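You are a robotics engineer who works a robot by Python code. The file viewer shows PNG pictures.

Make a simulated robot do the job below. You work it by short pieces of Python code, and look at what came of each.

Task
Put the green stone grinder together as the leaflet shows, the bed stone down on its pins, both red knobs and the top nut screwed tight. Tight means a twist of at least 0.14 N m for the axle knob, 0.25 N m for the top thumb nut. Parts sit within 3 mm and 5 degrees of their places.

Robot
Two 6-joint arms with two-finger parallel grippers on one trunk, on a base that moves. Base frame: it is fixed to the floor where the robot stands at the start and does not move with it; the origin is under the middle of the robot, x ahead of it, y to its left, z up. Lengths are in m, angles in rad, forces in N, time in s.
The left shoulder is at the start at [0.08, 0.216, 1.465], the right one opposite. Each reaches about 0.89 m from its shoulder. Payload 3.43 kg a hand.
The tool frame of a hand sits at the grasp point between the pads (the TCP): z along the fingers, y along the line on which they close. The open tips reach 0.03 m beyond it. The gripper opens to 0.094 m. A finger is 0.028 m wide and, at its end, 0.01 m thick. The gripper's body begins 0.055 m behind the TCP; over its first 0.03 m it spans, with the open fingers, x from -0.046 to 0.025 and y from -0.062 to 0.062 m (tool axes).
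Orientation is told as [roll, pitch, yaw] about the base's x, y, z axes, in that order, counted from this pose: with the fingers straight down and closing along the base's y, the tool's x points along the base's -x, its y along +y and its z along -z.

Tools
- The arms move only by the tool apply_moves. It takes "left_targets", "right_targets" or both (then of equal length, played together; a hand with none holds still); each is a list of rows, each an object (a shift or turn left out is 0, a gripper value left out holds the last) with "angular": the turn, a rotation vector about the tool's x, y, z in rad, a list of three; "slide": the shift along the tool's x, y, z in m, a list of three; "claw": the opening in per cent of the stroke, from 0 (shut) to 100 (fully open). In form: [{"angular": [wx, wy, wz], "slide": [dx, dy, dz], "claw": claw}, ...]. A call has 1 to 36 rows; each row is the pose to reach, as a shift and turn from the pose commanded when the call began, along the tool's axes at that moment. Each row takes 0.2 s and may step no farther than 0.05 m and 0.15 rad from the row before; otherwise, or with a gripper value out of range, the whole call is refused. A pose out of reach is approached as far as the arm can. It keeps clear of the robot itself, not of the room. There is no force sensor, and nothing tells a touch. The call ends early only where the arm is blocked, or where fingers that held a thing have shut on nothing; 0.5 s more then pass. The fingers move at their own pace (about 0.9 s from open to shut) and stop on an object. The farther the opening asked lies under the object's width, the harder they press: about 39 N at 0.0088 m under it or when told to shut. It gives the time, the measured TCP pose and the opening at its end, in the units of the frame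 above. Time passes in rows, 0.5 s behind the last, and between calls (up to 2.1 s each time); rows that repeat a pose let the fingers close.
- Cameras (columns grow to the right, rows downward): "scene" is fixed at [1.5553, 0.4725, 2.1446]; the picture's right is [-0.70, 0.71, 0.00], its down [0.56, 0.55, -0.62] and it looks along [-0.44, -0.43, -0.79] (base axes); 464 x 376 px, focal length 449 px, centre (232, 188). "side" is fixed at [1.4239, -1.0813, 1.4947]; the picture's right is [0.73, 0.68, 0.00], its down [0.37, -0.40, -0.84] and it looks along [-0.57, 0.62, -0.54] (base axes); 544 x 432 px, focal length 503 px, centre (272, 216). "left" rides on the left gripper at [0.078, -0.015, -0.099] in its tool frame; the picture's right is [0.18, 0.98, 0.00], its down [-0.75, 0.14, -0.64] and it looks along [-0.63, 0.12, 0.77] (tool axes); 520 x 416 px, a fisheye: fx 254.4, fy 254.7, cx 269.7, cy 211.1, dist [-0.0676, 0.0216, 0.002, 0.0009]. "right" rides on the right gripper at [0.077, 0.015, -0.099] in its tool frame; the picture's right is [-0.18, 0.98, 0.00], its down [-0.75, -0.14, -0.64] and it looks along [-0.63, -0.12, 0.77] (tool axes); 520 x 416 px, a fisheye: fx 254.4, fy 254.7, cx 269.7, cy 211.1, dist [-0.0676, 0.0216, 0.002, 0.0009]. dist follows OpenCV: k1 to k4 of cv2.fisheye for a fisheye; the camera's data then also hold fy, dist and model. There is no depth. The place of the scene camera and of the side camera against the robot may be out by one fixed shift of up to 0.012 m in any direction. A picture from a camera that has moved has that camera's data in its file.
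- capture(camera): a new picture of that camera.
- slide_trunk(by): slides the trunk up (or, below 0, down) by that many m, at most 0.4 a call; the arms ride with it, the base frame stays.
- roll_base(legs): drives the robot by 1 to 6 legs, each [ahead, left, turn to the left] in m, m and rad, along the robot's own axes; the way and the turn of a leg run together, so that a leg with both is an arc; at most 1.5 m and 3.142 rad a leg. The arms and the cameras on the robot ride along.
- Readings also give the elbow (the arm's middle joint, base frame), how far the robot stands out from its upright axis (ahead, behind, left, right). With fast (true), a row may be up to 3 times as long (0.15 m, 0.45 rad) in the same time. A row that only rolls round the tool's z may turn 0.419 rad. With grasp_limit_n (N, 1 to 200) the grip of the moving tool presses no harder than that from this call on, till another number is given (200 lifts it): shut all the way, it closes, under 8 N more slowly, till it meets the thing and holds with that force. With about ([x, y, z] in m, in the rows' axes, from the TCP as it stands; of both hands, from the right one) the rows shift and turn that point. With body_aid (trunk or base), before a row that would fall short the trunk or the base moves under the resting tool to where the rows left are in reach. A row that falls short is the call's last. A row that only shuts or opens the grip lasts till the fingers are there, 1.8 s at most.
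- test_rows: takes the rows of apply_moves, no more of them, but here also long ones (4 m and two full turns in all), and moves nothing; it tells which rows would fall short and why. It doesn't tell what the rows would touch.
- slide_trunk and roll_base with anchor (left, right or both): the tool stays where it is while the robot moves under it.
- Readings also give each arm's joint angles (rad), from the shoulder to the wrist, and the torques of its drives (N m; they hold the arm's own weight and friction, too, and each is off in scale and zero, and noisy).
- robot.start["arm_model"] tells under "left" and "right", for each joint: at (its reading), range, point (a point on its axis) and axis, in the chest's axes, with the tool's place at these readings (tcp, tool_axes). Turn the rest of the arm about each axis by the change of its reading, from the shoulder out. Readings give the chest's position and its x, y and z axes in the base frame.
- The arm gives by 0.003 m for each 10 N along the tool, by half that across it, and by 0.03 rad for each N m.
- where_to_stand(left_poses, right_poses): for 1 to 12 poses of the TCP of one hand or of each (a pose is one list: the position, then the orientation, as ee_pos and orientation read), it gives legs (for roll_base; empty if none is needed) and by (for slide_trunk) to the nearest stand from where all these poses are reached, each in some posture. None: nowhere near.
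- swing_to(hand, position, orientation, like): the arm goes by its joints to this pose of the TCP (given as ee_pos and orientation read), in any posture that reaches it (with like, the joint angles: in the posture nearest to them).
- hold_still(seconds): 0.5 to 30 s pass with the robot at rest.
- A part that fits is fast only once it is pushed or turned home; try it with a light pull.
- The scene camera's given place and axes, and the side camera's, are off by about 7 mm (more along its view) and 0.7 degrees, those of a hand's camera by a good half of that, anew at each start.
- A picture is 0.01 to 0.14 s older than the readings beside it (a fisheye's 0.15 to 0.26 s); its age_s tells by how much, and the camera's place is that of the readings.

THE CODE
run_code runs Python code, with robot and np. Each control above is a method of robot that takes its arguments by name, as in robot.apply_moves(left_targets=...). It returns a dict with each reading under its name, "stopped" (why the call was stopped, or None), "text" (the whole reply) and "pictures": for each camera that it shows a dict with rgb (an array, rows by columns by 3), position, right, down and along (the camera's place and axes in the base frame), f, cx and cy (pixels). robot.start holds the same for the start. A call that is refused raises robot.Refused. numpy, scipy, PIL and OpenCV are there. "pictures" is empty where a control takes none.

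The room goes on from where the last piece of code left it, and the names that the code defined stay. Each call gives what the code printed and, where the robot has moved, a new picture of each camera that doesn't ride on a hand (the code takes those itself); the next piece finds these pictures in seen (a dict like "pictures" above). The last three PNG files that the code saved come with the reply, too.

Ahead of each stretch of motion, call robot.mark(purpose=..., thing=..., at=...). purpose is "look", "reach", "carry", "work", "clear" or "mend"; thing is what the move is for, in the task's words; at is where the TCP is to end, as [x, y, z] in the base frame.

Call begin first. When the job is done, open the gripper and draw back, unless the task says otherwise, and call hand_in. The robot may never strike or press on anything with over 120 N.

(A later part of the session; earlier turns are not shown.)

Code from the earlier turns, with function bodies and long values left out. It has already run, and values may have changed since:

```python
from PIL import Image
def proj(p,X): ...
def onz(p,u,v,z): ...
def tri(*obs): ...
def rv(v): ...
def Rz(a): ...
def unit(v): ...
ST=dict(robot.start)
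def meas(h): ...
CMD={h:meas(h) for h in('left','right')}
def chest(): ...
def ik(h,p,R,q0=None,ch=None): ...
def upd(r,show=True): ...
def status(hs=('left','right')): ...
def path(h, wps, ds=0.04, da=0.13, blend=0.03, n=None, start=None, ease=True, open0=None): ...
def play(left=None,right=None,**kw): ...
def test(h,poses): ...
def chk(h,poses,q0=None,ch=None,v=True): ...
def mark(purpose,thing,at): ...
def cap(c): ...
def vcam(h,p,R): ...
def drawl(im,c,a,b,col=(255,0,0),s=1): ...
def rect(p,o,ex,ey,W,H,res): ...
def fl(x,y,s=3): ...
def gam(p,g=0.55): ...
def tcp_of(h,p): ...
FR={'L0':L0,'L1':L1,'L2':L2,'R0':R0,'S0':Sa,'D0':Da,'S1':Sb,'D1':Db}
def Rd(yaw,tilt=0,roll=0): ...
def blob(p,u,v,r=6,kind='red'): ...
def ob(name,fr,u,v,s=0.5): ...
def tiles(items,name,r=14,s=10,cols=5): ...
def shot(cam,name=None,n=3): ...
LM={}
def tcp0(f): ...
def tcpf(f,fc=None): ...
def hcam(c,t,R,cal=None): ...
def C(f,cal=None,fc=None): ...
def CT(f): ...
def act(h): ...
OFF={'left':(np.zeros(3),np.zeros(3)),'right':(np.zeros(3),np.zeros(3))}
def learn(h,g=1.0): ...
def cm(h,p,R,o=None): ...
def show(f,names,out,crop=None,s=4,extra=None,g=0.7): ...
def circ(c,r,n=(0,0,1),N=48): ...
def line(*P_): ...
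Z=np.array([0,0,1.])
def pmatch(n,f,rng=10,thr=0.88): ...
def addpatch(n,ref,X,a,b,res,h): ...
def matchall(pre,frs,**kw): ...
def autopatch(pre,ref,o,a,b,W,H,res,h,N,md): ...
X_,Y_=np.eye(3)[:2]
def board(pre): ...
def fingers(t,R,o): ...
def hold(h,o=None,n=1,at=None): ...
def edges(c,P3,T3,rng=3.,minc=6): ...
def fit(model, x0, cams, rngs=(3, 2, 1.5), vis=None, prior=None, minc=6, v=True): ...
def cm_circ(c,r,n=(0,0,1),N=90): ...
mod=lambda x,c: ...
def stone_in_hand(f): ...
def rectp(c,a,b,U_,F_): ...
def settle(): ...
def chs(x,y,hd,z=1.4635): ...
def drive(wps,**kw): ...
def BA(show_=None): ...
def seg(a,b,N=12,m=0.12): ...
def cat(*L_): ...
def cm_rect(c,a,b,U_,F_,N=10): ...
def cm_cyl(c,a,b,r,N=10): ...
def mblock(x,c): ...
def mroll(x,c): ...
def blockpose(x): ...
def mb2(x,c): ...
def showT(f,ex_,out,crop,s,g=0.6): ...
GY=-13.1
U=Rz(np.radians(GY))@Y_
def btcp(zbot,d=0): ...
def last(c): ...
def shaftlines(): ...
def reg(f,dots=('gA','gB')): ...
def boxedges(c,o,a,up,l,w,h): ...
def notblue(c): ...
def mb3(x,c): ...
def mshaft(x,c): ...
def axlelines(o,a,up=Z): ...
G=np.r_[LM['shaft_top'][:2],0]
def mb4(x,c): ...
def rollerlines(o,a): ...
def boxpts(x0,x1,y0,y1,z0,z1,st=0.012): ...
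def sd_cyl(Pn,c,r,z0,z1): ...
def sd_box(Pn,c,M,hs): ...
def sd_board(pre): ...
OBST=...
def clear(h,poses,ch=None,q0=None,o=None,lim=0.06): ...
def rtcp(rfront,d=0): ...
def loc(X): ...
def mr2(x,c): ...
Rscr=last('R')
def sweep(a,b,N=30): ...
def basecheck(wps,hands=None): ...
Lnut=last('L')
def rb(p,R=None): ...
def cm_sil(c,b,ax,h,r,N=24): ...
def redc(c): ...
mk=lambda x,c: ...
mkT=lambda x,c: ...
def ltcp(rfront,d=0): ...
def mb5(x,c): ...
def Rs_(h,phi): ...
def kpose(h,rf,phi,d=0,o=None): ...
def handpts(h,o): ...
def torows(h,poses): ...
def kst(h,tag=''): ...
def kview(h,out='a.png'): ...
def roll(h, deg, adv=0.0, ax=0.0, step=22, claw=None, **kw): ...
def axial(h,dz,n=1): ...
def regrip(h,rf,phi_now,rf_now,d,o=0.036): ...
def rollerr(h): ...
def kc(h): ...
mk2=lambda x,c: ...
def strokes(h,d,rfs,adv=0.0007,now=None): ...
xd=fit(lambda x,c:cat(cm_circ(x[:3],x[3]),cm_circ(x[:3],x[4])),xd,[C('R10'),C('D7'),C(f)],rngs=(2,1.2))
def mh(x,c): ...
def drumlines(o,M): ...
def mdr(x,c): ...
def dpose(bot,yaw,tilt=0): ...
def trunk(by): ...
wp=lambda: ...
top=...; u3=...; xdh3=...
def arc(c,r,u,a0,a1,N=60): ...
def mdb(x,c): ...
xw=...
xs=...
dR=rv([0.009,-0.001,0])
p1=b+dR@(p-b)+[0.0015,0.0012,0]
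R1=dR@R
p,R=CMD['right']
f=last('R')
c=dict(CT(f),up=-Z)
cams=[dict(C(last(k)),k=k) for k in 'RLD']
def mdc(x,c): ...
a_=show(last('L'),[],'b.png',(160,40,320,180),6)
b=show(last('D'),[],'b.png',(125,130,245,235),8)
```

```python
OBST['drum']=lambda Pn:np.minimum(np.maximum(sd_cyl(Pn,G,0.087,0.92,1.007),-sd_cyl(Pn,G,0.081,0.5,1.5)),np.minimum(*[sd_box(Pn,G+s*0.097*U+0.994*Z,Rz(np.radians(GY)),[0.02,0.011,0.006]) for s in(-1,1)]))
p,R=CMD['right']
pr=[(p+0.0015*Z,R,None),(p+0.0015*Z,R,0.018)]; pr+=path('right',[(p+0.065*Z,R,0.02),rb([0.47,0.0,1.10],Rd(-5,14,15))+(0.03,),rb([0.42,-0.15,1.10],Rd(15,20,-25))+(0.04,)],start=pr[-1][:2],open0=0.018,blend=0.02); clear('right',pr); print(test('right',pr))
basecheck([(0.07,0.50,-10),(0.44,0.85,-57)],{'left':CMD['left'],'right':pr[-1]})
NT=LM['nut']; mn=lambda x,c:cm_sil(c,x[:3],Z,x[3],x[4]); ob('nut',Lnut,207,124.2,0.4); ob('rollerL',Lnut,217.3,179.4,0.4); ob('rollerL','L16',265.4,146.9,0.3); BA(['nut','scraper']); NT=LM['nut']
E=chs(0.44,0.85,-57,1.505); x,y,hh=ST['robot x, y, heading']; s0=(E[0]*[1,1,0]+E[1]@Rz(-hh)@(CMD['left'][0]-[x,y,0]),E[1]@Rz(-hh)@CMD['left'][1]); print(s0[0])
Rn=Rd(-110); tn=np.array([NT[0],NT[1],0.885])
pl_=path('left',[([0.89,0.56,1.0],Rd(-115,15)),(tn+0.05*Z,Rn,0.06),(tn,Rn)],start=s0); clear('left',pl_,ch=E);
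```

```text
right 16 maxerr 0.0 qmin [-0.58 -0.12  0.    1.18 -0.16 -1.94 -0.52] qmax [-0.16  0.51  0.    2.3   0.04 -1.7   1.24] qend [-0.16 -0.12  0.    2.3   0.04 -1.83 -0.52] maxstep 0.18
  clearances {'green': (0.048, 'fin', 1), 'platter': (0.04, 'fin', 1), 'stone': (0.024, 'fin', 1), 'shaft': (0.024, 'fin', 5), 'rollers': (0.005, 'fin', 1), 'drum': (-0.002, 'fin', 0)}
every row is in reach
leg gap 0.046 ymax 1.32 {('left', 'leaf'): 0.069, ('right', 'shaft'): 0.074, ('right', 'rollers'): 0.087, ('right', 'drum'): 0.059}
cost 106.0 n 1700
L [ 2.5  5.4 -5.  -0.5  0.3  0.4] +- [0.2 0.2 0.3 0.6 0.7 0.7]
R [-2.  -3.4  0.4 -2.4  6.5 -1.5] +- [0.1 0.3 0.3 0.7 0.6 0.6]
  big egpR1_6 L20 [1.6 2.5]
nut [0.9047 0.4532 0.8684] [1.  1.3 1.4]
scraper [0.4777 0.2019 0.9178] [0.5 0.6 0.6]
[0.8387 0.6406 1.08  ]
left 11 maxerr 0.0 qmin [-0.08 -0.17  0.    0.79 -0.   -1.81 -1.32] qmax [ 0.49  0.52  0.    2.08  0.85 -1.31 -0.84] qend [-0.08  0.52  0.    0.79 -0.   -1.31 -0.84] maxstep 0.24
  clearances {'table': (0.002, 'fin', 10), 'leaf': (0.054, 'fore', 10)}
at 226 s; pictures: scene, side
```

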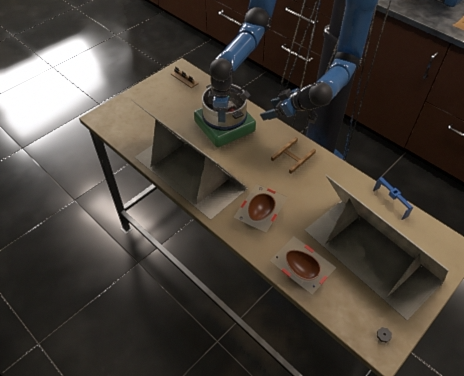

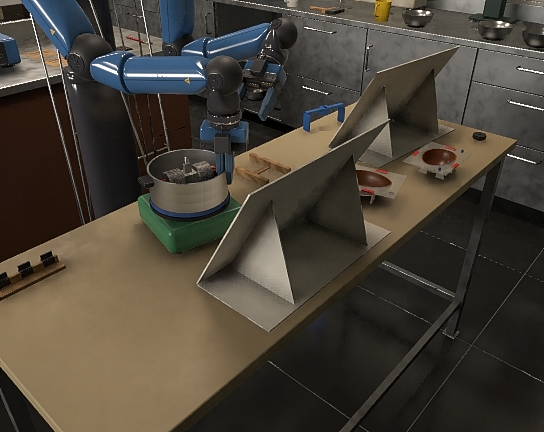

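```python
mark('clear','drum',pr[-1][0]); r=play(right=pr)
status('right'); status('left')
print(r.get('stopped') if isinstance(r,dict) else r)
```

```text
right p [ 0.5455 -0.6331  1.1016] o [-0.152, -0.315, 0.488] open 0.04 | err mm [0.3 2.7 1.6] rot [0.    0.    0.001]
   q [-0.175, -0.115, 0.0, 2.304, 0.03, -1.84, -0.513] tau [-0.6, 6.6, 0.02, 5.93, -0.05, 0.42, 0.05]
t 229.9 base [0.1718, -0.3921, -0.235] chest [0.1728, -0.3883, 1.5038]
left p [ 0.6049 -0.2664  1.0811] o [-0.003, -0.875, -1.323] open 0.0705 | err mm [-0.1  2.9  1.1] rot [-0.003  0.001  0.001]
   q [0.543, -0.194, 0.0, 2.103, 0.915, -1.833, -1.342] tau [-1.63, 5.18, -0.81, 6.76, 0.81, 0.31, 0.03]
t 229.9 base [0.1718, -0.3921, -0.235] chest [0.1728, -0.3883, 1.5038]
None
at 230 s; pictures: scene, side
```

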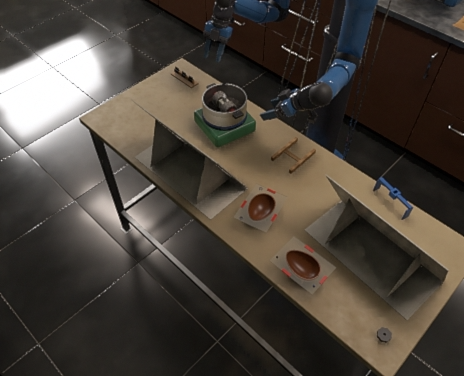

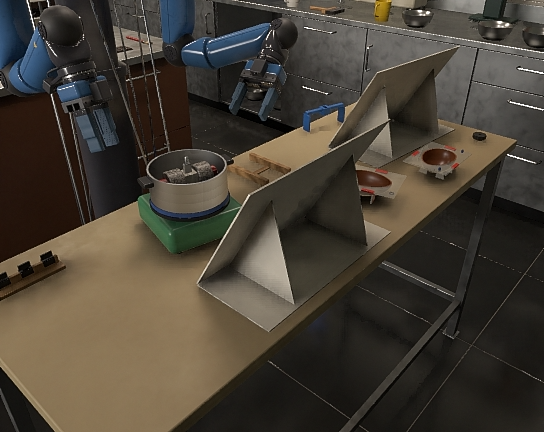

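```python
print(OBST.keys() if hasattr(OBST,'keys') else OBST)
print(tn,Rn)
print(basecheck([(0.07,0.50,-10),(0.44,0.87,-57)]))
print(list(FR.keys())[-10:], Lnut, Rscr)
```

```text
dict_keys(['table', 'egg', 'leaf', 'green', 'platter', 'stone', 'shaft', 'mould1', 'mould2', 'scraper', 'rollers', 'batten', 'drum'])
[0.9047 0.4532 0.885 ] [[ 0.342   0.9397  0.    ]
 [ 0.9397 -0.342   0.    ]
 [ 0.      0.     -1.    ]]
leg gap 0.046 ymax 1.34 {('left', 'leaf'): 0.069, ('right', 'shaft'): 0.071, ('right', 'rollers'): 0.087, ('right', 'drum'): 0.058}
None
['R41', 'R42', 'L29', 'D32', 'S7', 'R43', 'L30', 'R44', 'L31', 'D33'] L15 R22
at 230 s; pictures: none, as the robot has not moved
```

```python
for w in [[(0.07,0.50,-10),(0.44,0.85,-57)],[(0.05,0.55,-10),(0.44,0.87,-57)],[(0.05,0.60,-12),(0.44,0.87,-57)],[(0.04,0.62,-15),(0.44,0.87,-57)]]:
    print(w); basecheck(w)
ch=chs(0.44,0.87,-57,1.504)
print(clear('left',[([0.89,0.56,1.0],Rd(-115,15)),(tn+0.05*Z,Rn),(tn,Rn)],ch=ch))
print({k:v for k,v in ST.items() if k not in('text','pictures')} if isinstance(ST,dict) else ST)
```

```text
[(0.07, 0.5, -10), (0.44, 0.85, -57)]
leg gap 0.046 ymax 1.32 {('left', 'leaf'): 0.069, ('right', 'shaft'): 0.071, ('right', 'rollers'): 0.087, ('right', 'drum'): 0.058}
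[(0.05, 0.55, -10), (0.44, 0.87, -57)]
leg gap 0.053 ymax 1.34 {('left', 'leaf'): 0.073, ('right', 'shaft'): 0.073, ('right', 'rollers'): 0.087, ('right', 'drum'): 0.059}
[(0.05, 0.6, -12), (0.44, 0.87, -57)]
leg gap 0.048 ymax 1.34 {('left', 'leaf'): 0.074, ('right', 'shaft'): 0.076, ('right', 'rollers'): 0.088, ('right', 'drum'): 0.06}
[(0.04, 0.62, -15), (0.44, 0.87, -57)]
leg gap 0.053 ymax 1.34 {('left', 'leaf'): 0.081, ('right', 'shaft'): 0.082, ('right', 'rollers'): 0.09, ('right', 'drum'): 0.061}
left 3 maxerr 0.0 qmin [-0.1   0.13  0.    0.64 -0.   -1.72 -1.06] qmax [ 0.09  0.61  0.    1.71  0.24 -1.24 -0.82] qend [-0.1   0.61  0.    0.64 -0.   -1.24 -0.82] maxstep 0.77
  clearances {'table': (0.002, 'fin', 2), 'leaf': (0.056, 'fore', 2)}
[[ 0.0949  0.128   0.      1.7112  0.2361 -1.7159 -1.0584]
 [-0.101   0.5241  0.      0.9451  0.     -1.4692 -0.824 ]
 [-0.101   0.6066  0.      0.6353 -0.     -1.2419 -0.8239]]
{'stopped': None, 'clock': 229.9, 'left_ee_pos': [0.6049, -0.2664, 1.0811], 'left_orientation': [-0.003, -0.875, -1.323], 'left_opening': 0.0705, 'left_joint angles': [0.543, -0.194, 0.0, 2.103, 0.915, -1.833, -1.342], 'left_joint torques': [-1.63, 5.18, -0.81, 6.76, 0.81, 0.31, 0.03], 'left_elbow': [0.2686, -0.2049, 1.142], 'right_ee_pos': [0.5455, -0.6331, 1.1016], 'right_orientation': [-0.152, -0.315, 0.488], 'right_opening': 0.04, 'right_joint angles': [-0.175, -0.115, 0.0, 2.304, 0.03, -1.84, -0.513], 'right_joint torques': [-0.6, 6.6, 0.02, 5.93, -0.05, 0.42, 0.05], 'right_elbow': [0.1938, -0.6168, 1.141], 'trunk travel left (down, up)': [-0.836, 0.004], 'robot x, y, heading': [0.1718, -0.3921, -0.235], 'stands out': [0.457, 0.383, 0.423, 0.371], 'chest position': [0.1728, -0.3883, 1.5038], 'chest axes': [[0.9724, -0.2335, -0.0001], [0.2335, 0.9724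, 0.0], [0.0001, 0.0, 1.0]], 'arm_model': {'left': {'at': [-0.27018, 0.355, 0.0, 1.54322, 0.0, -1.89805, 0.27018], 'range': [[-1.8675, 1.8675], [-1.15192, 2.16421], [0.0, 0.0], [0.03491, 2.56563], [-2.86234, 2.86234], [-2.00713, 2.00713], [-3.00197, 3.00197]], 'point': [[0.0797, 0.2157, 0.1021], [0.0797, 0.2157, 0.0002], [0.1162, 0.2056, -0.1017], [0.2346, 0.1728, -0.3267], [0.3388, 0.1439, -0.3291], [0.5359, 0.0894, -0.2596], [0.5359, 0.0894, -0.3296]], 'axis': [[-0.0002, 0.0, 1.0], [-0.2669, -0.9637, 0.0], [0.0, 0.0, 0.0], [-0.2669, -0.9637, 0.0], [-0.9125, 0.2527, -0.3217], [-0.2669, -0.9637, -0.0001], [-0.0002, 0.0, 1.0]], 'slides': [False, False, False, False, False, False, False], 'tcp': [0.5359, 0.0894, -0.4646], 'tool_axes': [[-1.0, 0.0, -0.0002], [0.0, 1.0, 0.0], [0.0002, 0.0, -1.0]]}, 'right': {'at': [0.36757, -0.18047, 0.0, 2.1937, 0.00052, -2.00992, -0.36704], 'range': [[-1.8675, 1.8675], [-1.15192, 2.16421], [0.0, 0.0], [0.03491, 2.56563], [-2.86234, 2.86234], [-2.00713, 2.00713], [-3.00197, 3.00197]], 'point': [[0.0797, -0.2156, 0.1021], [0.0797, -0.2156, 0.0002], [0.0615, -0.2086, -0.1067], [0.0531, -0.2053, -0.363], [0.1536, -0.244, -0.3529], [0.3357, -0.3141, -0.2604], [0.3359, -0.3142, -0.3304]], 'axis': [[0.0002, 0.0, -1.0], [-0.3594, -0.9332, 0.0], [0.0, 0.0, 0.0], [-0.3594, -0.9332, 0.0], [0.8432, -0.3247, 0.4284], [-0.3591, -0.9333, -0.0006], [0.0035, -0.0007, -1.0]], 'slides': [False, False, False, False, False, False, False], 'tcp': [0.3364, -0.3143, -0.4654], 'tool_axes': [[-1.0, 0.0003, -0.0035], [0.0003, 1.0, -0.0007], [0.0035, -0.0007, -1.0]]}}, "left joints allow a turn about the tool's z of": [1.571, -4.363], "right joints allow a turn about the tool's z of": [3.491, -2.443], 'cut short': 'leg 1'}
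at 230 s; pictures: none, as the robot has not moved
```

```python
mark('reach','top nut',tn)
r=drive([(0.05,0.55,-10),(0.44,0.86,-57)])
status('left'); status('right')
print(ST.get('stopped'))
```

```text
legs [[-0.311, 0.898, 0.06], [0.159, 0.487, -0.82]]
left p [0.8398 0.6672 1.0812] o [-0.005, -0.876, -2.063] open 0.0705 | err mm [0. 0. 0.] rot [0. 0. 0.]
   q [0.541, -0.194, 0.0, 2.103, 0.915, -1.831, -1.342] tau [-1.87, 5.65, -1.03, 6.84, 0.88, 0.29, 0.15]
t 239.7 base [0.4382, 0.8685, -0.978] chest [0.4406, 0.8692, 1.504]
right p [0.549  0.4381 1.1018] o [-0.156, -0.313, -0.256] open 0.04 | err mm [0. 0. 0.] rot [0. 0. 0.]
   q [-0.175, -0.115, 0.0, 2.302, 0.03, -1.84, -0.513] tau [-0.28, 6.34, -0.17, 5.98, -0.07, 0.35, 0.02]
t 239.7 base [0.4382, 0.8685, -0.978] chest [0.4406, 0.8692, 1.504]
None
at 240 s; pictures: scene, side
```

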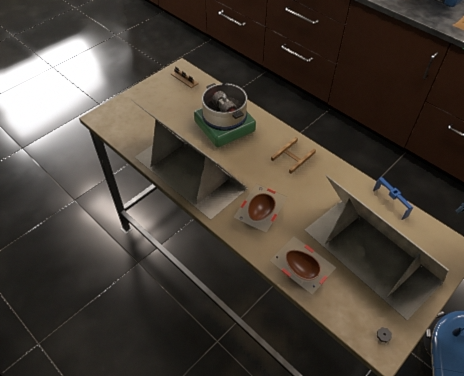

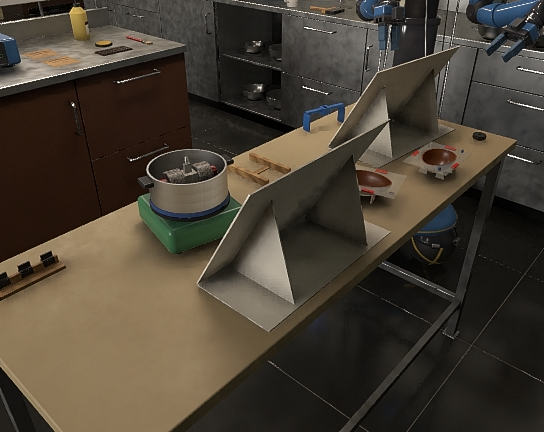

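```python
fl=shot('left'); fr=shot('right')
print(last('L'),last('R'))
pl=path('left',[([0.89,0.56,1.0],Rd(-115,15)),(tn+0.05*Z,Rn,0.06)])
clear('left',pl); print(test('left',pl))
from PIL import Image
Image.fromarray(np.hstack([FR[last('L')]['rgb'],FR[last('R')]['rgb']]) if isinstance(FR[last('L')],dict) else None).save('a.png')
```

```text
L32 tcp [0.8399 0.6675 1.0794] o [-0.005  -0.8739 -2.0635] err mm [ 0.1  0.3 -1.8] rot [ 0.0018 -0.001  -0.0005]
R45 tcp [0.5478 0.4365 1.1018] o [-0.1552 -0.3152 -0.2551] err mm [-1.2 -1.6  0. ] rot [ 0.0002 -0.0023  0.0012]
L32 R45
left 9 maxerr 0.0 qmin [-0.12 -0.17  0.    0.93 -0.   -1.81 -1.31] qmax [ 0.48  0.54  0.    2.09  0.84 -1.46 -0.82] qend [-0.12  0.54  0.    0.93 -0.   -1.46 -0.82] maxstep 0.27
  clearances {'table': (0.052, 'fin', 8)}
every row is in reach
at 240 s; pictures: scene, side, a.png
```

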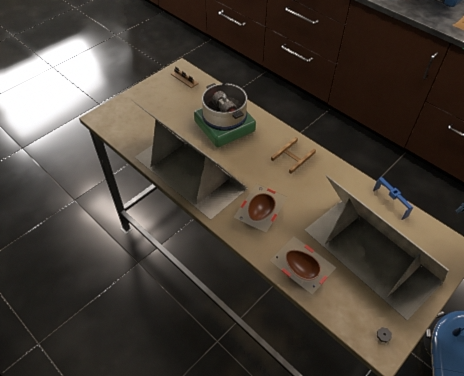

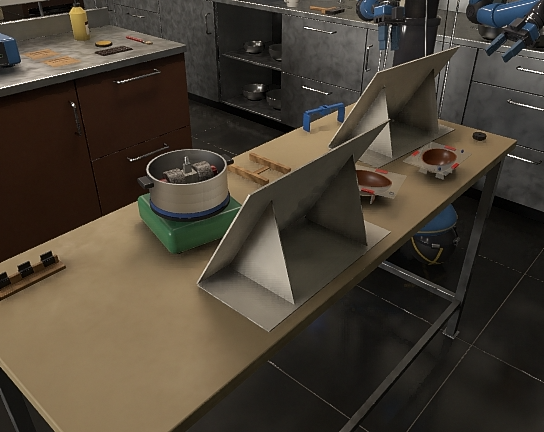

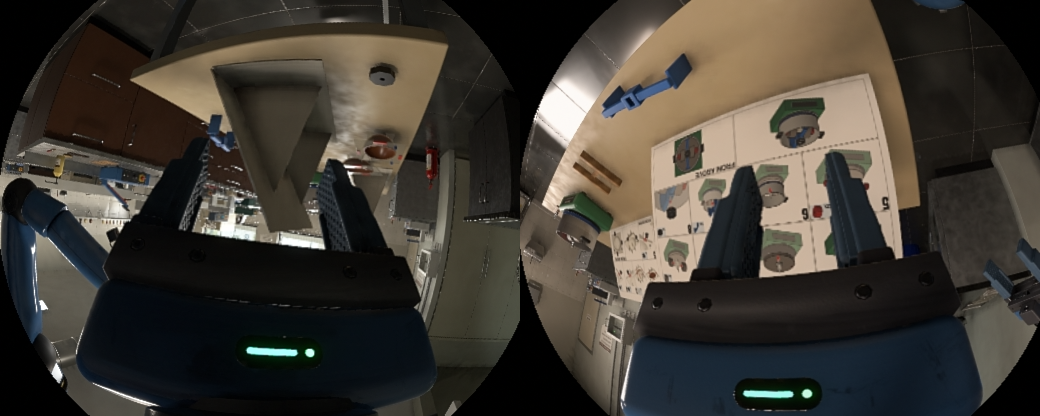

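```python
import cv2
im=FR['R45']['rgb']
c=cv2.resize(im[60:300,80:380],None,fx=4,fy=4,interpolation=cv2.INTER_CUBIC)[::-1,::-1]
Image.fromarray(c).save('a.png')
c=C('L32') if isinstance('L32',str) else None
print(proj(c,np.array([0.9047,0.4532,0.868])))
im=FR['L32']['rgb']
c2=cv2.resize(im[50:100,358:408],None,fx=12,fy=12,interpolation=cv2.INTER_CUBIC)
Image.fromarray((255*(c2/255.)**0.6).astype(np.uint8)).save('b.png')
```

```text
[[380.4345  79.2724]]
at 240 s; pictures: a.png, b.png
```

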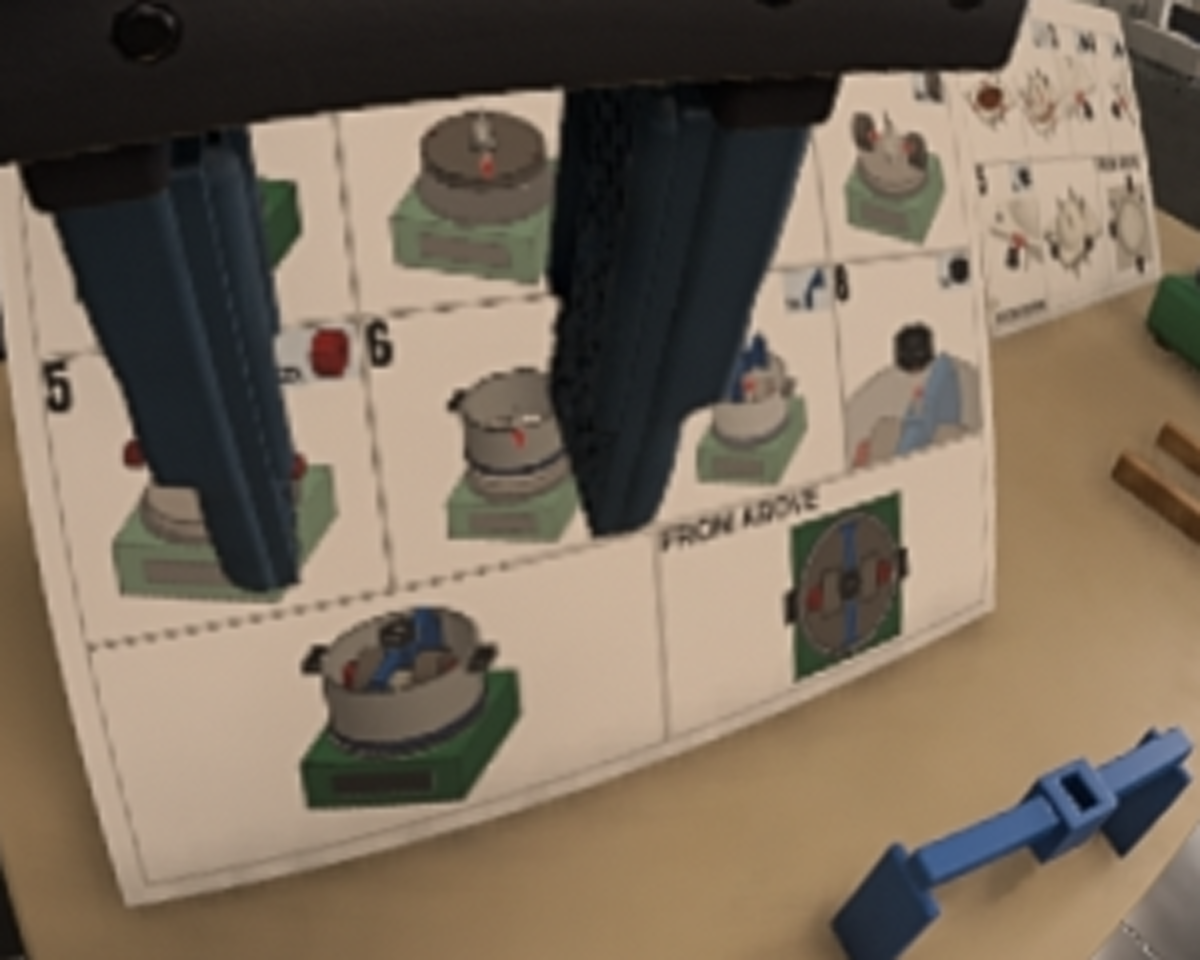

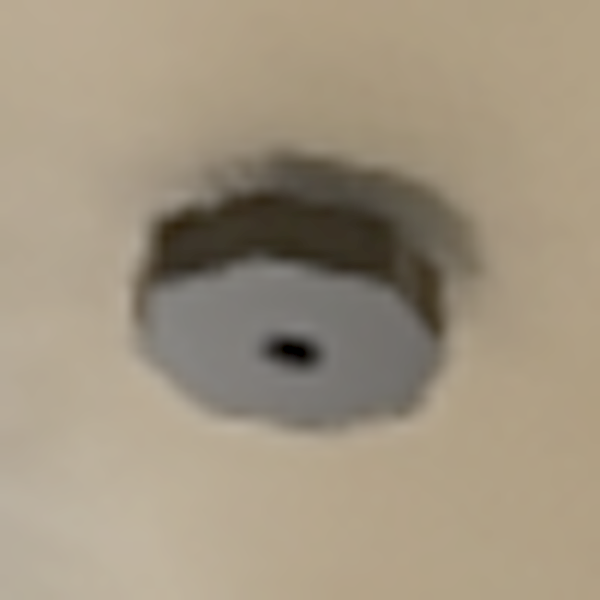

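```python
mark('reach','top nut',tn)
r=play(left=pl); settle(); shot('left'); status('left')
f=last('L'); c=C(f)
uv=proj(c,np.array([0.9047,0.4532,0.868]))[0]; print(uv)
im=FR[f]['rgb']; u,v=int(uv[0]),int(uv[1])
c2=cv2.resize(im[v-50:v+50,u-50:u+50],None,fx=8,fy=8,interpolation=cv2.INTER_CUBIC)
Image.fromarray((255*(c2/255.)**0.6).astype(np.uint8)).save('b.png'); print(u-50,v-50)
Image.fromarray(im).save('a.png')
```

```text
L33 tcp [0.9041 0.4524 0.9355] o [ 0.0054  0.004  -1.9212] err mm [-0.6 -0.8  0.5] rot [ 0.0019 -0.0065 -0.0014]
left p [0.9022 0.4524 0.9345] o [0.007, 0.003, -1.92] open 0.0588 | err mm [-2.5 -0.8 -0.5] rot [ 0.    -0.008 -0.   ]
   q [-0.119, 0.534, 0.0, 0.929, -0.007, -1.461, -0.822] tau [-1.6, 17.03, -0.96, 6.67, -0.01, 0.03, 0.05]
t 243.1 base [0.438, 0.8684, -0.978] chest [0.4381, 0.8692, 1.5048]
[267.7656 140.6733]
217 90
at 243 s; pictures: scene, side, b.png, a.png
```

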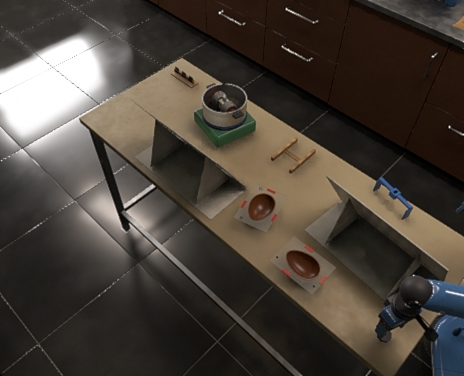

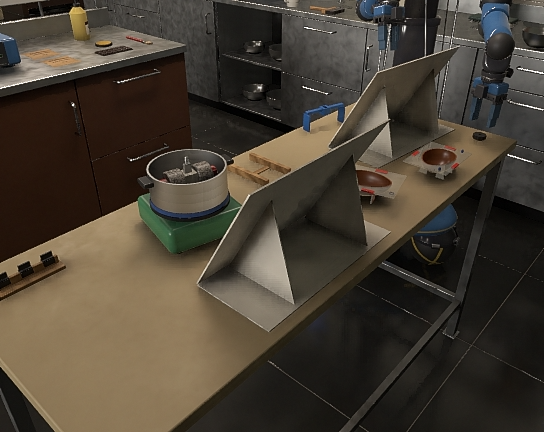

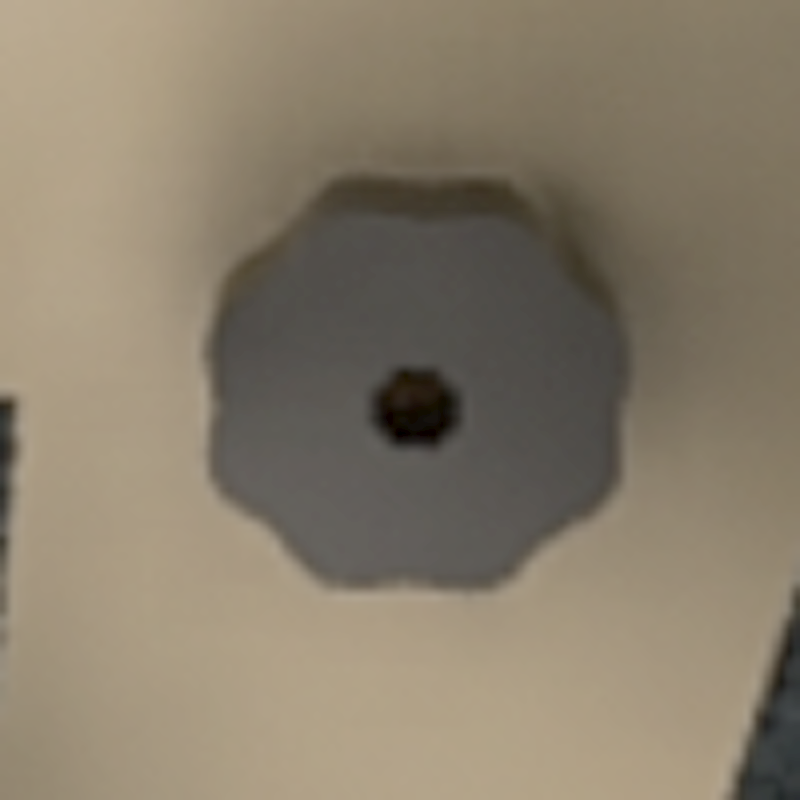

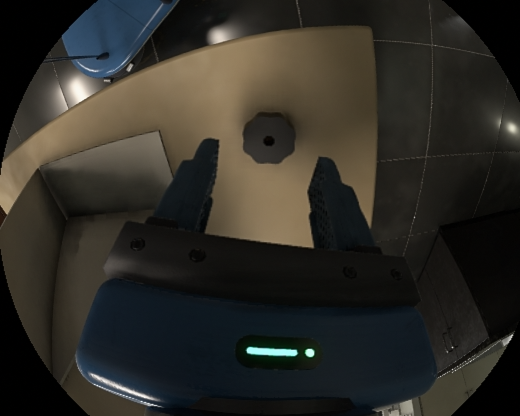

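```python
c=C('L33')
def cp(x,y,u0,v0,s): return (u0+(x+.5)/s-.5, v0+(y+.5)/s-.5)
h33=cp(416,408,217,90,8); h32=cp(290,350,358,50,12)
print(tri((C('L33'),*h33),(C('L32'),*h32)))
for z in (0.866,0.868,0.870):
    P=np.array([onz(c,*cp(x,y,217,90,8),z) for x,y in [(340,210),(503,218),(621,330),(616,483),(500,584),(333,584),(213,475),(215,325)]])
    ce=P.mean(0); d=P-ce
    print(z,ce,onz(c,*h33,z),np.round(np.hypot(d[:,0],d[:,1])*1e3,1),np.round(np.degrees(np.arctan2(d[:,1],d[:,0]))%45,1))
print(tcpf('L33'))
```

```text
(array([0.906 , 0.4527, 0.8665]), [0.0008031509940322829, 0.0008031509940322554])
0.866 [0.9054 0.4527 0.866 ] [0.9052 0.4523 0.866 ] [20.8 20.3 20.3 20.7 21.2 21.2 20.9 20.5] [10.  13.4 13.1 12.  12.9 12.4 10.9 11.3]
0.868 [0.9055 0.4536 0.868 ] [0.9053 0.4532 0.868 ] [20.6 20.1 20.1 20.5 21.  21.  20.7 20.3] [10.  13.4 13.1 12.  12.9 12.4 10.9 11.3]
0.87 [0.9057 0.4545 0.87  ] [0.9054 0.4541 0.87  ] [20.4 19.9 19.9 20.3 20.7 20.8 20.4 20. ] [10.  13.4 13.1 12.  12.9 12.4 10.9 11.3]
(array([0.9032, 0.4524, 0.935 ]), array([[ 0.3427,  0.9394,  0.007 ],
       [ 0.9394, -0.3427,  0.0012],
       [ 0.0035,  0.0062, -1.    ]]))
at 243 s; pictures: none, as the robot has not moved
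```

```python
tn=np.array([0.9055,0.4529,0.885]); Rn=Rd(-100.5)
learn('left'); print(OFF['left'])
pl=path('left',[cm('left',tn,Rn,0.05)],ds=0.015)
clear('left',pl)
mark('reach','top nut',tn)
r=play(left=pl); settle(); shot('left'); status('left')
f=last('L'); c=C(f)
uv=proj(c,np.array([0.9055,0.4529,0.867]))[0]; print(uv)
im=FR[f]['rgb']; u,v=int(uv[0]),int(uv[1])
c2=cv2.resize(im[v-60:v+60,u-60:u+60],None,fx=8,fy=8,interpolation=cv2.INTER_CUBIC)
Image.fromarray((255*(c2/255.)**0.6).astype(np.uint8)).save('b.png'); print(u-60,v-60)
```

```text
off left [-1.5 -0.8 -0. ] [ 0.0012 -0.007  -0.0008]
(array([-0.0015, -0.0008, -0.    ]), array([ 0.0012, -0.007 , -0.0008]))
left 5 maxerr 0.0 qmin [-0.11  0.55  0.    0.57  0.   -1.43 -0.81] qmax [-0.11  0.64  0.    0.88  0.01 -1.21 -0.67] qend [-0.11  0.64  0.    0.57  0.01 -1.21 -0.67] maxstep 0.1
  clearances {'table': (0.002, 'fin', 4), 'leaf': (0.059, 'fore', 3)}
L34 tcp [0.9053 0.4537 0.8844] o [-0.0021  0.001  -1.7537] err mm [-1.7  0.1 -0.6] rot [ 0.0025 -0.0051 -0.0004]
left p [0.905  0.4518 0.8846] o [-0.001, 0.002, -1.753] open 0.0509 | err mm [-2.  -1.9 -0.4] rot [ 0.003 -0.006  0.   ]
   q [-0.112, 0.628, 0.0, 0.593, 0.0, -1.225, -0.661] tau [-1.42, 17.05, -0.73, 6.53, 0.02, 0.03, 0.11]
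t 244.9 base [0.438, 0.8684, -0.978] chest [0.4381, 0.8694, 1.5048]
[266.2753 176.6899]
206 116
at 245 s; pictures: scene, side, b.png
```

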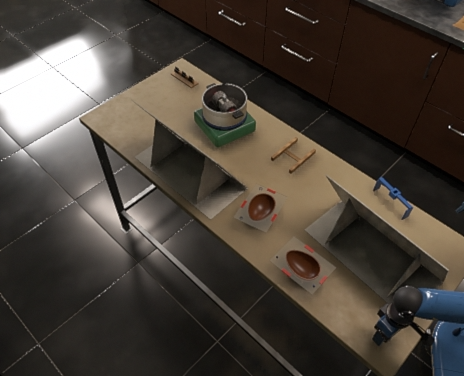

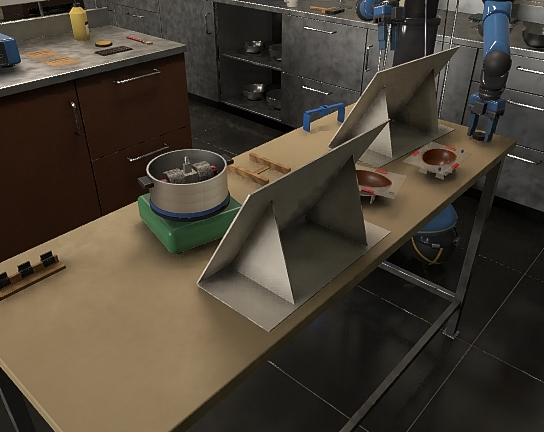

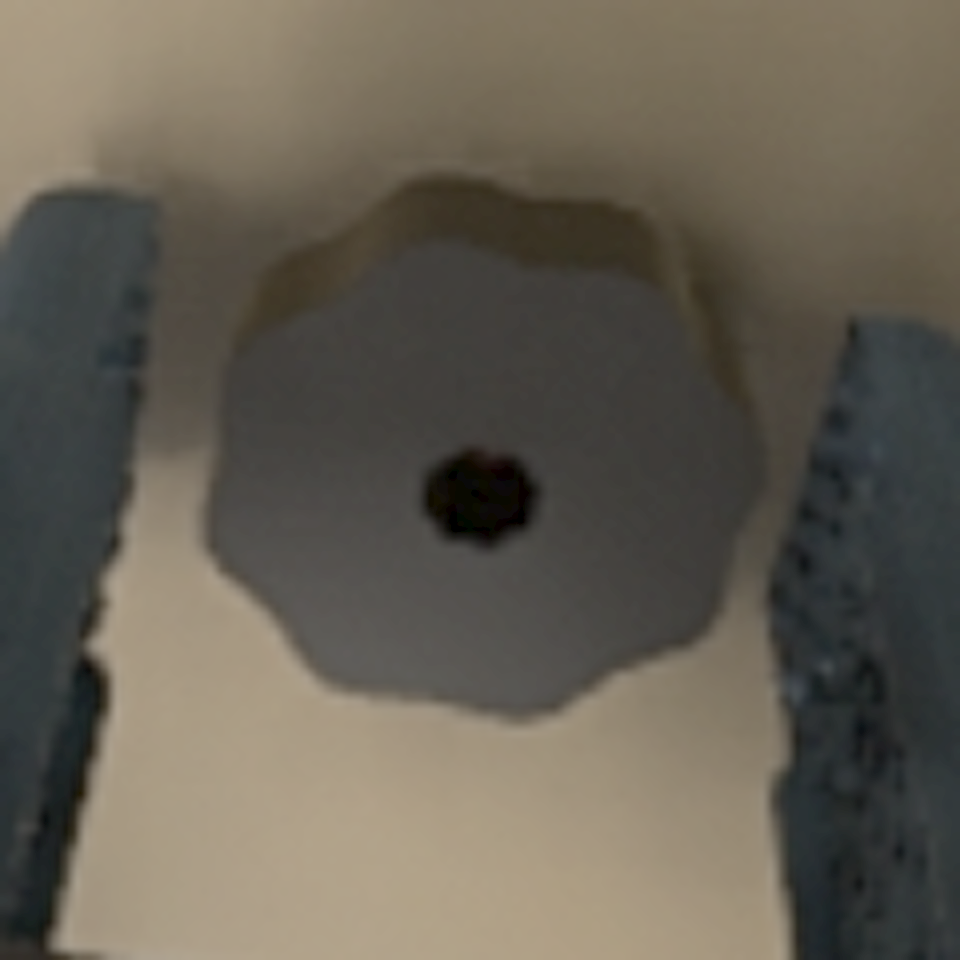

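```python
h34=cp(481,497,206,116,8)
print(tri((C('L33'),*h33),(C('L32'),*h32),(C('L34'),*h34)))
p,R=tcpf('L34')
c=C('L34')
for z in (0.865,0.866,0.867,0.868):
    P=np.array([onz(c,*cp(x,y,206,116,8),z) for x,y in [(445,240),(650,283),(762,450),(712,630),(530,716),(325,684),(207,535),(238,352)]])
    ce=P.mean(0); d=P-ce
    print(z,np.round(R.T@(ce-p)*1e3,1),np.round(R.T@(onz(c,*h34,z)-p)*1e3,1),np.round(np.hypot(d[:,0],d[:,1]).mean()*1e3,2),np.round(np.degrees(np.arctan2(d[:,1],d[:,0]))%45,1))
```

```text
(array([0.9057, 0.4523, 0.8664]), [0.0005536223467398506, 0.0011145070563250638, 0.0006901206343723835])
0.865 [-1.5  0.4 19.5] [-1.8  0.3 19.5] 21.06 [ 6.9 11.4 11.2 10.1  9.8  9.6  9.6 10.1]
0.866 [-0.9  0.3 18.5] [-1.2  0.2 18.5] 20.89 [ 6.9 11.4 11.2 10.1  9.8  9.6  9.6 10.1]
0.867 [-0.3  0.2 17.5] [-0.6  0.1 17.5] 20.73 [ 6.9 11.4 11.2 10.1  9.8  9.6  9.6 10.1]
0.868 [ 0.3  0.1 16.5] [ 0.1  0.  16.5] 20.56 [ 6.9 11.4 11.2 10.1  9.8  9.6  9.6 10.1]
at 245 s; pictures: none, as the robot has not moved
```

```python
mark('reach','top nut',tn)
r=play(left=hold('left',0.0,1),grasp_limit_n=28); status('left')
# plan scraper stand & grasp
Hs=np.array([0.4777,0.2019,0.9178]); ds_=np.array([np.cos(np.radians(78)),np.sin(np.radians(78)),0])
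for st in [(0.06,0.3,-10),(0.06,0.45,-10),(0.05,0.55,-10),(0.03,0.1,-10),(0.0,0.3,-10),(-0.05,0.3,-10),(0.05,0.1,-10),(0.05,0.2,-10)]:
    ch=chs(*st,1.504)
    for yaw in (78,-102):
        R=Rd(yaw); g=Hs-0.04*R[:,0]; g[2]=0.928
        print(st,yaw,np.round(g,3),ik('right',g,R,ch=ch), ik('right',g+0.17*Z,R,ch=ch))
```

```text
left p [0.906  0.4546 0.886 ] o [-0.001, 0.002, -1.753] open 0.0364 | err mm [-1.   0.9  1. ] rot [ 0.003 -0.006  0.   ]
   q [-0.112, 0.632, 0.0, 0.586, 0.0, -1.222, -0.663] tau [-1.87, 17.07, -1.17, 5.97, 0.0, 0.05, 0.06]
t 246.5 base [0.438, 0.8684, -0.978] chest [0.4379, 0.8696, 1.5048]
(0.06, 0.3, -10) 78 [0.486 0.241 0.928] (array([-0.5844,  0.1779,  0.    ,  1.4427,  0.    , -1.6208, -0.9515]), 2.9378267394439435e-09) (array([-0.5843,  0.2098,  0.    ,  1.8975,  0.0001, -2.0071, -0.9515]), 0.02483597423274251)
(0.06, 0.3, -10) -102 [0.469 0.163 0.928] (array([-0.4117,  0.0618,  0.    ,  1.5879, -0.    , -1.65  ,  2.0174]), 1.2337427235366875e-09) (array([-0.4116,  0.0855,  0.    ,  2.0483,  0.    , -2.0071,  2.0174]), 0.030605378469100046)
(0.06, 0.45, -10) 78 [0.486 0.241 0.928] (array([-0.2192,  0.0798,  0.    ,  1.5665, -0.    , -1.6464, -1.3167]), 2.8395116188037225e-12) (array([-0.2192,  0.1047,  0.    ,  2.0258, -0.    , -2.0071, -1.3167]), 0.029900079157499)
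(0.06, 0.45, -10) -102 [0.469 0.163 0.928] (array([-0.0104,  0.0462,  0.    ,  1.6063, -0.0001, -1.6527,  1.6161]), 1.0049775791202808e-12) (array([-0.0104,  0.0688,  0.    ,  2.0676, -0.0001, -2.0071,  1.6161]), 0.03115833032877012)
(0.05, 0.55, -10) 78 [0.486 0.241 0.928] (array([ 0.0321,  0.1313,  0.    ,  1.5027, -0.0001, -1.6343, -1.5681]), 3.504108792104479e-11) (array([ 0.0322,  0.16  ,  0.    ,  1.9593, -0.0001, -2.0071, -1.5681]), 0.027494189759119613)
(0.05, 0.55, -10) -102 [0.469 0.163 0.928] (array([ 0.2278,  0.1533,  0.    ,  1.4748, -0.0001, -1.6283,  1.3778]), 2.0306385082768812e-14) (array([ 0.2278,  0.1835,  0.    ,  1.9304, -0.0001, -2.0071,  1.3778]), 0.026299489266634432)
(0.03, 0.1, -10) 78 [0.486 0.241 0.928] (array([-0.8991,  0.6689,  0.    ,  0.667 ,  0.0001, -1.336 , -0.6369]), 5.169003495287035e-11) (array([-0.899 ,  0.6256,  0.    ,  1.2844,  0.0001, -1.9102, -0.6368]), 2.4728603211109508e-12)
(0.03, 0.1, -10) -102 [0.469 0.163 0.928] (array([-0.8023,  0.4046,  0.    ,  1.1166,  0.0001, -1.5214,  2.408 ]), 3.193605507533987e-11) (array([-0.8023,  0.4422,  0.    ,  1.5858,  0.0001, -2.0071,  2.408 ]), 0.005788358515141143)
(0.0, 0.3, -10) 78 [0.486 0.241 0.928] (array([-0.5341,  0.3482,  0.    ,  1.2029,  0.    , -1.5513, -1.0019]), 2.279595563094925e-13) (array([-0.534 ,  0.3872,  0.    ,  1.6626,  0.    , -2.0071, -1.0018]), 0.011374610514921118)
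(0.0, 0.3, -10) -102 [0.469 0.163 0.928] (array([-0.3795,  0.2304,  0.    ,  1.3722, -0.    , -1.6027,  1.9851]), 9.596458246536816e-10) (array([-0.3794,  0.2656,  0.    ,  1.826 ,  0.    , -2.0071,  1.9851]), 0.0212949020193008)
(-0.05, 0.3, -10) 78 [0.486 0.241 0.928] (array([-0.5004,  0.5174,  0.    ,  0.9337,  0.    , -1.4513, -1.0356]), 2.8347115601973003e-09) (array([-0.5003,  0.5334,  0.    ,  1.4451,  0.    , -1.9786, -1.0355]), 1.9130885950556607e-08)
(-0.05, 0.3, -10) -102 [0.469 0.163 0.928] (array([-0.3586,  0.3855,  0.    ,  1.1462, -0.    , -1.5319,  1.9642]), 1.4089197945682113e-09) (array([-0.3585,  0.4238,  0.    ,  1.6115,  0.    , -2.0071,  1.9642]), 0.007730111657775263)
(0.05, 0.1, -10) 78 [0.486 0.241 0.928] (array([-0.9237,  0.591 ,  0.    ,  0.8072,  0.0001, -1.3984, -0.6123]), 3.6807360789862814e-14) (array([-0.9236,  0.5814,  0.    ,  1.3622,  0.0001, -1.9438, -0.6122]), 1.126818565146058e-09)
(0.05, 0.1, -10) -102 [0.469 0.163 0.928] (array([-0.827 ,  0.3507,  0.    ,  1.1992,  0.0001, -1.55  ,  2.4326]), 5.72588859625697e-11) (array([-0.8269,  0.3897,  0.    ,  1.6592,  0.0001, -2.0071,  2.4327]), 0.011140898406017875)
(0.05, 0.2, -10) 78 [0.486 0.241 0.928] (array([-0.7695,  0.3531,  0.    ,  1.1955,  0.    , -1.5488, -0.7665]), 3.660900275321255e-09) (array([-0.7694,  0.3921,  0.    ,  1.6558,  0.0001, -2.0071, -0.7664]), 0.010903456993334825)
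(0.05, 0.2, -10) -102 [0.469 0.163 0.928] (array([-0.638 ,  0.1873,  0.    ,  1.4303,  0.    , -1.6178,  2.2436]), 7.279388244203973e-08) (array([-0.6379,  0.2199,  0.    ,  1.8848,  0.0001, -2.0071,  2.2436]), 0.024245083782633677)
at 247 s; pictures: scene, side
```

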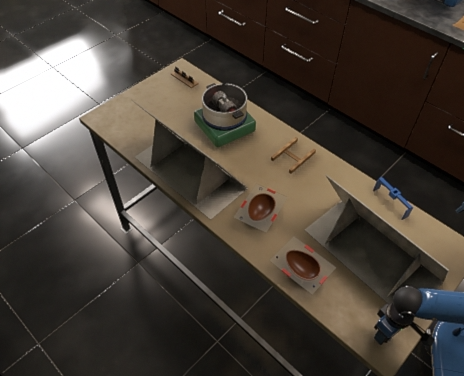

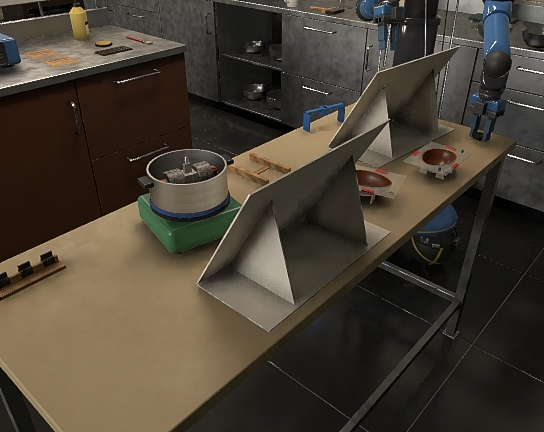

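```python
cl=rb(np.array([0.42,0.22,1.10]),Rd(0,22,-20))
pl=path('left',[(CMD['left'][0]+0.05*Z,CMD['left'][1]),cl])
clear('left',pl); print(test('left',pl))
for w in [[(0.05,0.55,-10)],[(0.05,0.55,-10),(0.03,0.40,-10)],[(0.04,0.55,-12),(0.03,0.42,-12)]]:
    try: print(w); basecheck(w,hands={'left':cl,'right':CMD['right'][:2]})
    except Exception as e: print('err',e)
```

```text
left 12 maxerr 0.0 qmin [-0.11 -0.15  0.    0.72  0.01 -1.79 -0.67] qmax [ 0.02  0.59  0.    2.32  0.05 -1.32  0.34] qend [ 0.02 -0.15  0.    2.32  0.01 -1.79  0.34] maxstep 0.23
  clearances {'table': (0.021, 'fin', 0), 'leaf': (0.056, 'body', 4)}
every row is in reach
[(0.05, 0.55, -10)]
leg gap 0.064 ymax 1.34 {}
[(0.05, 0.55, -10), (0.03, 0.4, -10)]
leg gap 0.064 ymax 1.34 {}
[(0.04, 0.55, -12), (0.03, 0.42, -12)]
leg gap 0.064 ymax 1.34 {}
at 247 s; pictures: scene, side
```

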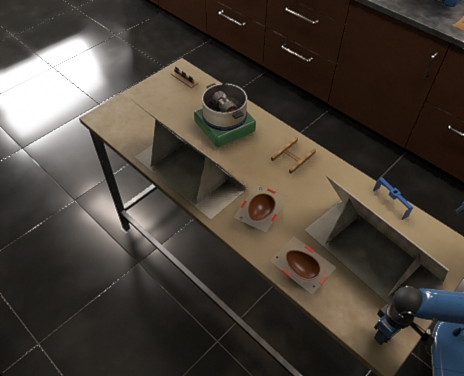

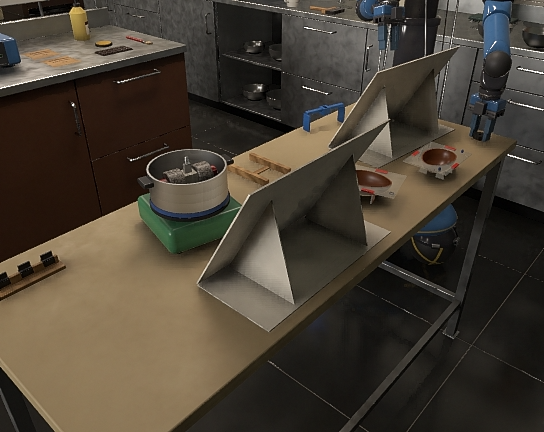

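```python
mark('carry','top nut',cl[0])
r=play(left=pl); status('left')
mark('reach','scraper',[0.486,0.241,0.928])
r=drive([(0.05,0.55,-10)]); settle()
shot('right'); shot('left'); status('right'); status('left')
Image.fromarray(np.hstack([FR[last('L')]['rgb'],FR[last('R')]['rgb']])).save('a.png')
```

```text
left p [0.8531 0.6429 1.1012] o [-0.134, -0.361, -0.608] open 0.0364 | err mm [-2.  -0.1  1.2] rot [ 0.002 -0.003 -0.003]
   q [0.01, -0.155, 0.0, 2.33, 0.002, -1.789, 0.337] tau [-1.95, 6.21, -0.54, 7.23, -0.09, 0.43, 0.13]
t 249.4 base [0.438, 0.8684, -0.978] chest [0.438, 0.8696, 1.5048]
legs [[-0.156, -0.492, 0.803]]
R46 tcp [0.4363 0.3318 1.1009] o [-0.1533 -0.3145  0.5511] err mm [-0.4 -1.1  0.5] rot [ 0.0019  0.0017 -0.0001]
L35 tcp [0.5026 0.6951 1.1001] o [-0.1345 -0.3627  0.1959] err mm [ 0.7 -1.9  0.1] rot [-0.0013 -0.001  -0.0026]
right p [0.4379 0.3332 1.101 ] o [-0.155, -0.315, 0.552] open 0.04 | err mm [1.2 0.3 0.6] rot [0.001 0.    0.   ]
   q [-0.175, -0.115, 0.0, 2.302, 0.03, -1.84, -0.513] tau [-0.28, 6.23, -0.03, 5.98, 0.03, 0.37, 0.02]
t 253.9 base [0.0454, 0.5514, -0.174] chest [0.0509, 0.5525, 1.5042]
left p [0.5017 0.6958 1.1002] o [-0.133, -0.361, 0.196] open 0.0364 | err mm [-0.2 -1.2  0.2] rot [-0.     0.001 -0.002]
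   q [0.01, -0.157, 0.0, 2.328, 0.002, -1.787, 0.335] tau [-1.54, 5.22, -0.94, 7.8, 0.01, 0.55, 0.04]
t 253.9 base [0.0454, 0.5514, -0.174] chest [0.0509, 0.5525, 1.5042]
at 254 s; pictures: scene, side, a.png
```

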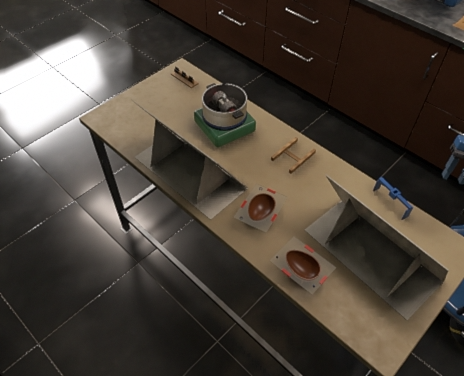

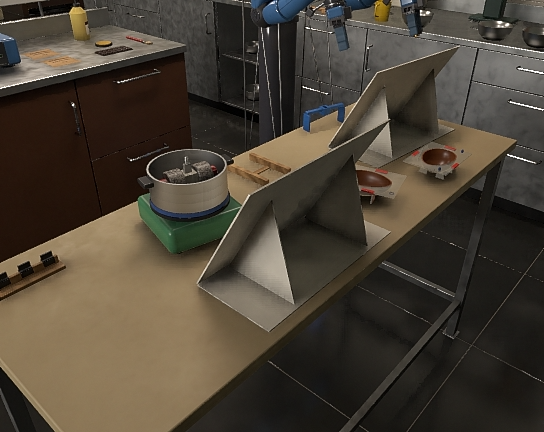

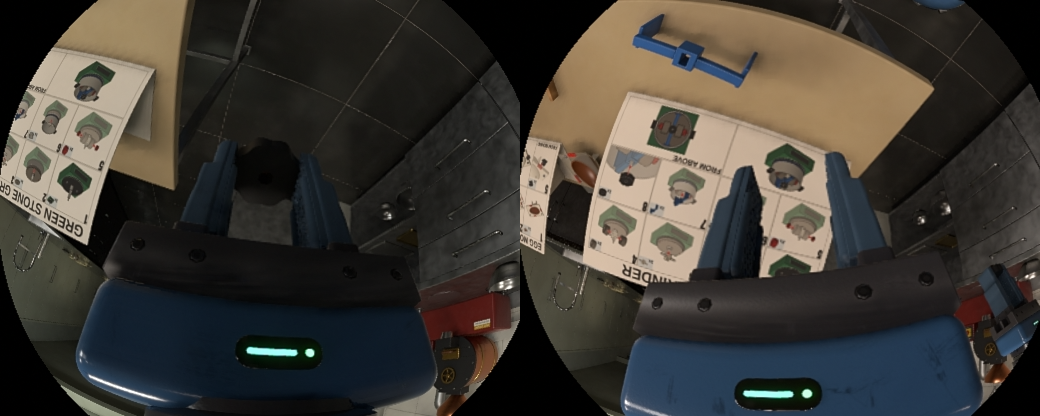

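```python
def crop(f,u0,v0,w,h,s,g=0.7):
    im=FR[f]['rgb'][v0:v0+h,u0:u0+w]
    c2=cv2.resize(im,None,fx=s,fy=s,interpolation=cv2.INTER_CUBIC)
    return (255*(c2/255.)**g).astype(np.uint8)
Image.fromarray(crop('R46',100,0,150,100,8)).save('a.png')
Image.fromarray(crop('R45',70,45,115,80,10)).save('b.png')
Image.fromarray(crop('R46',70,90,250,180,5,1)[::-1,::-1]).save('c.png')
```

```text
at 254 s; pictures: a.png, b.png, c.png
```

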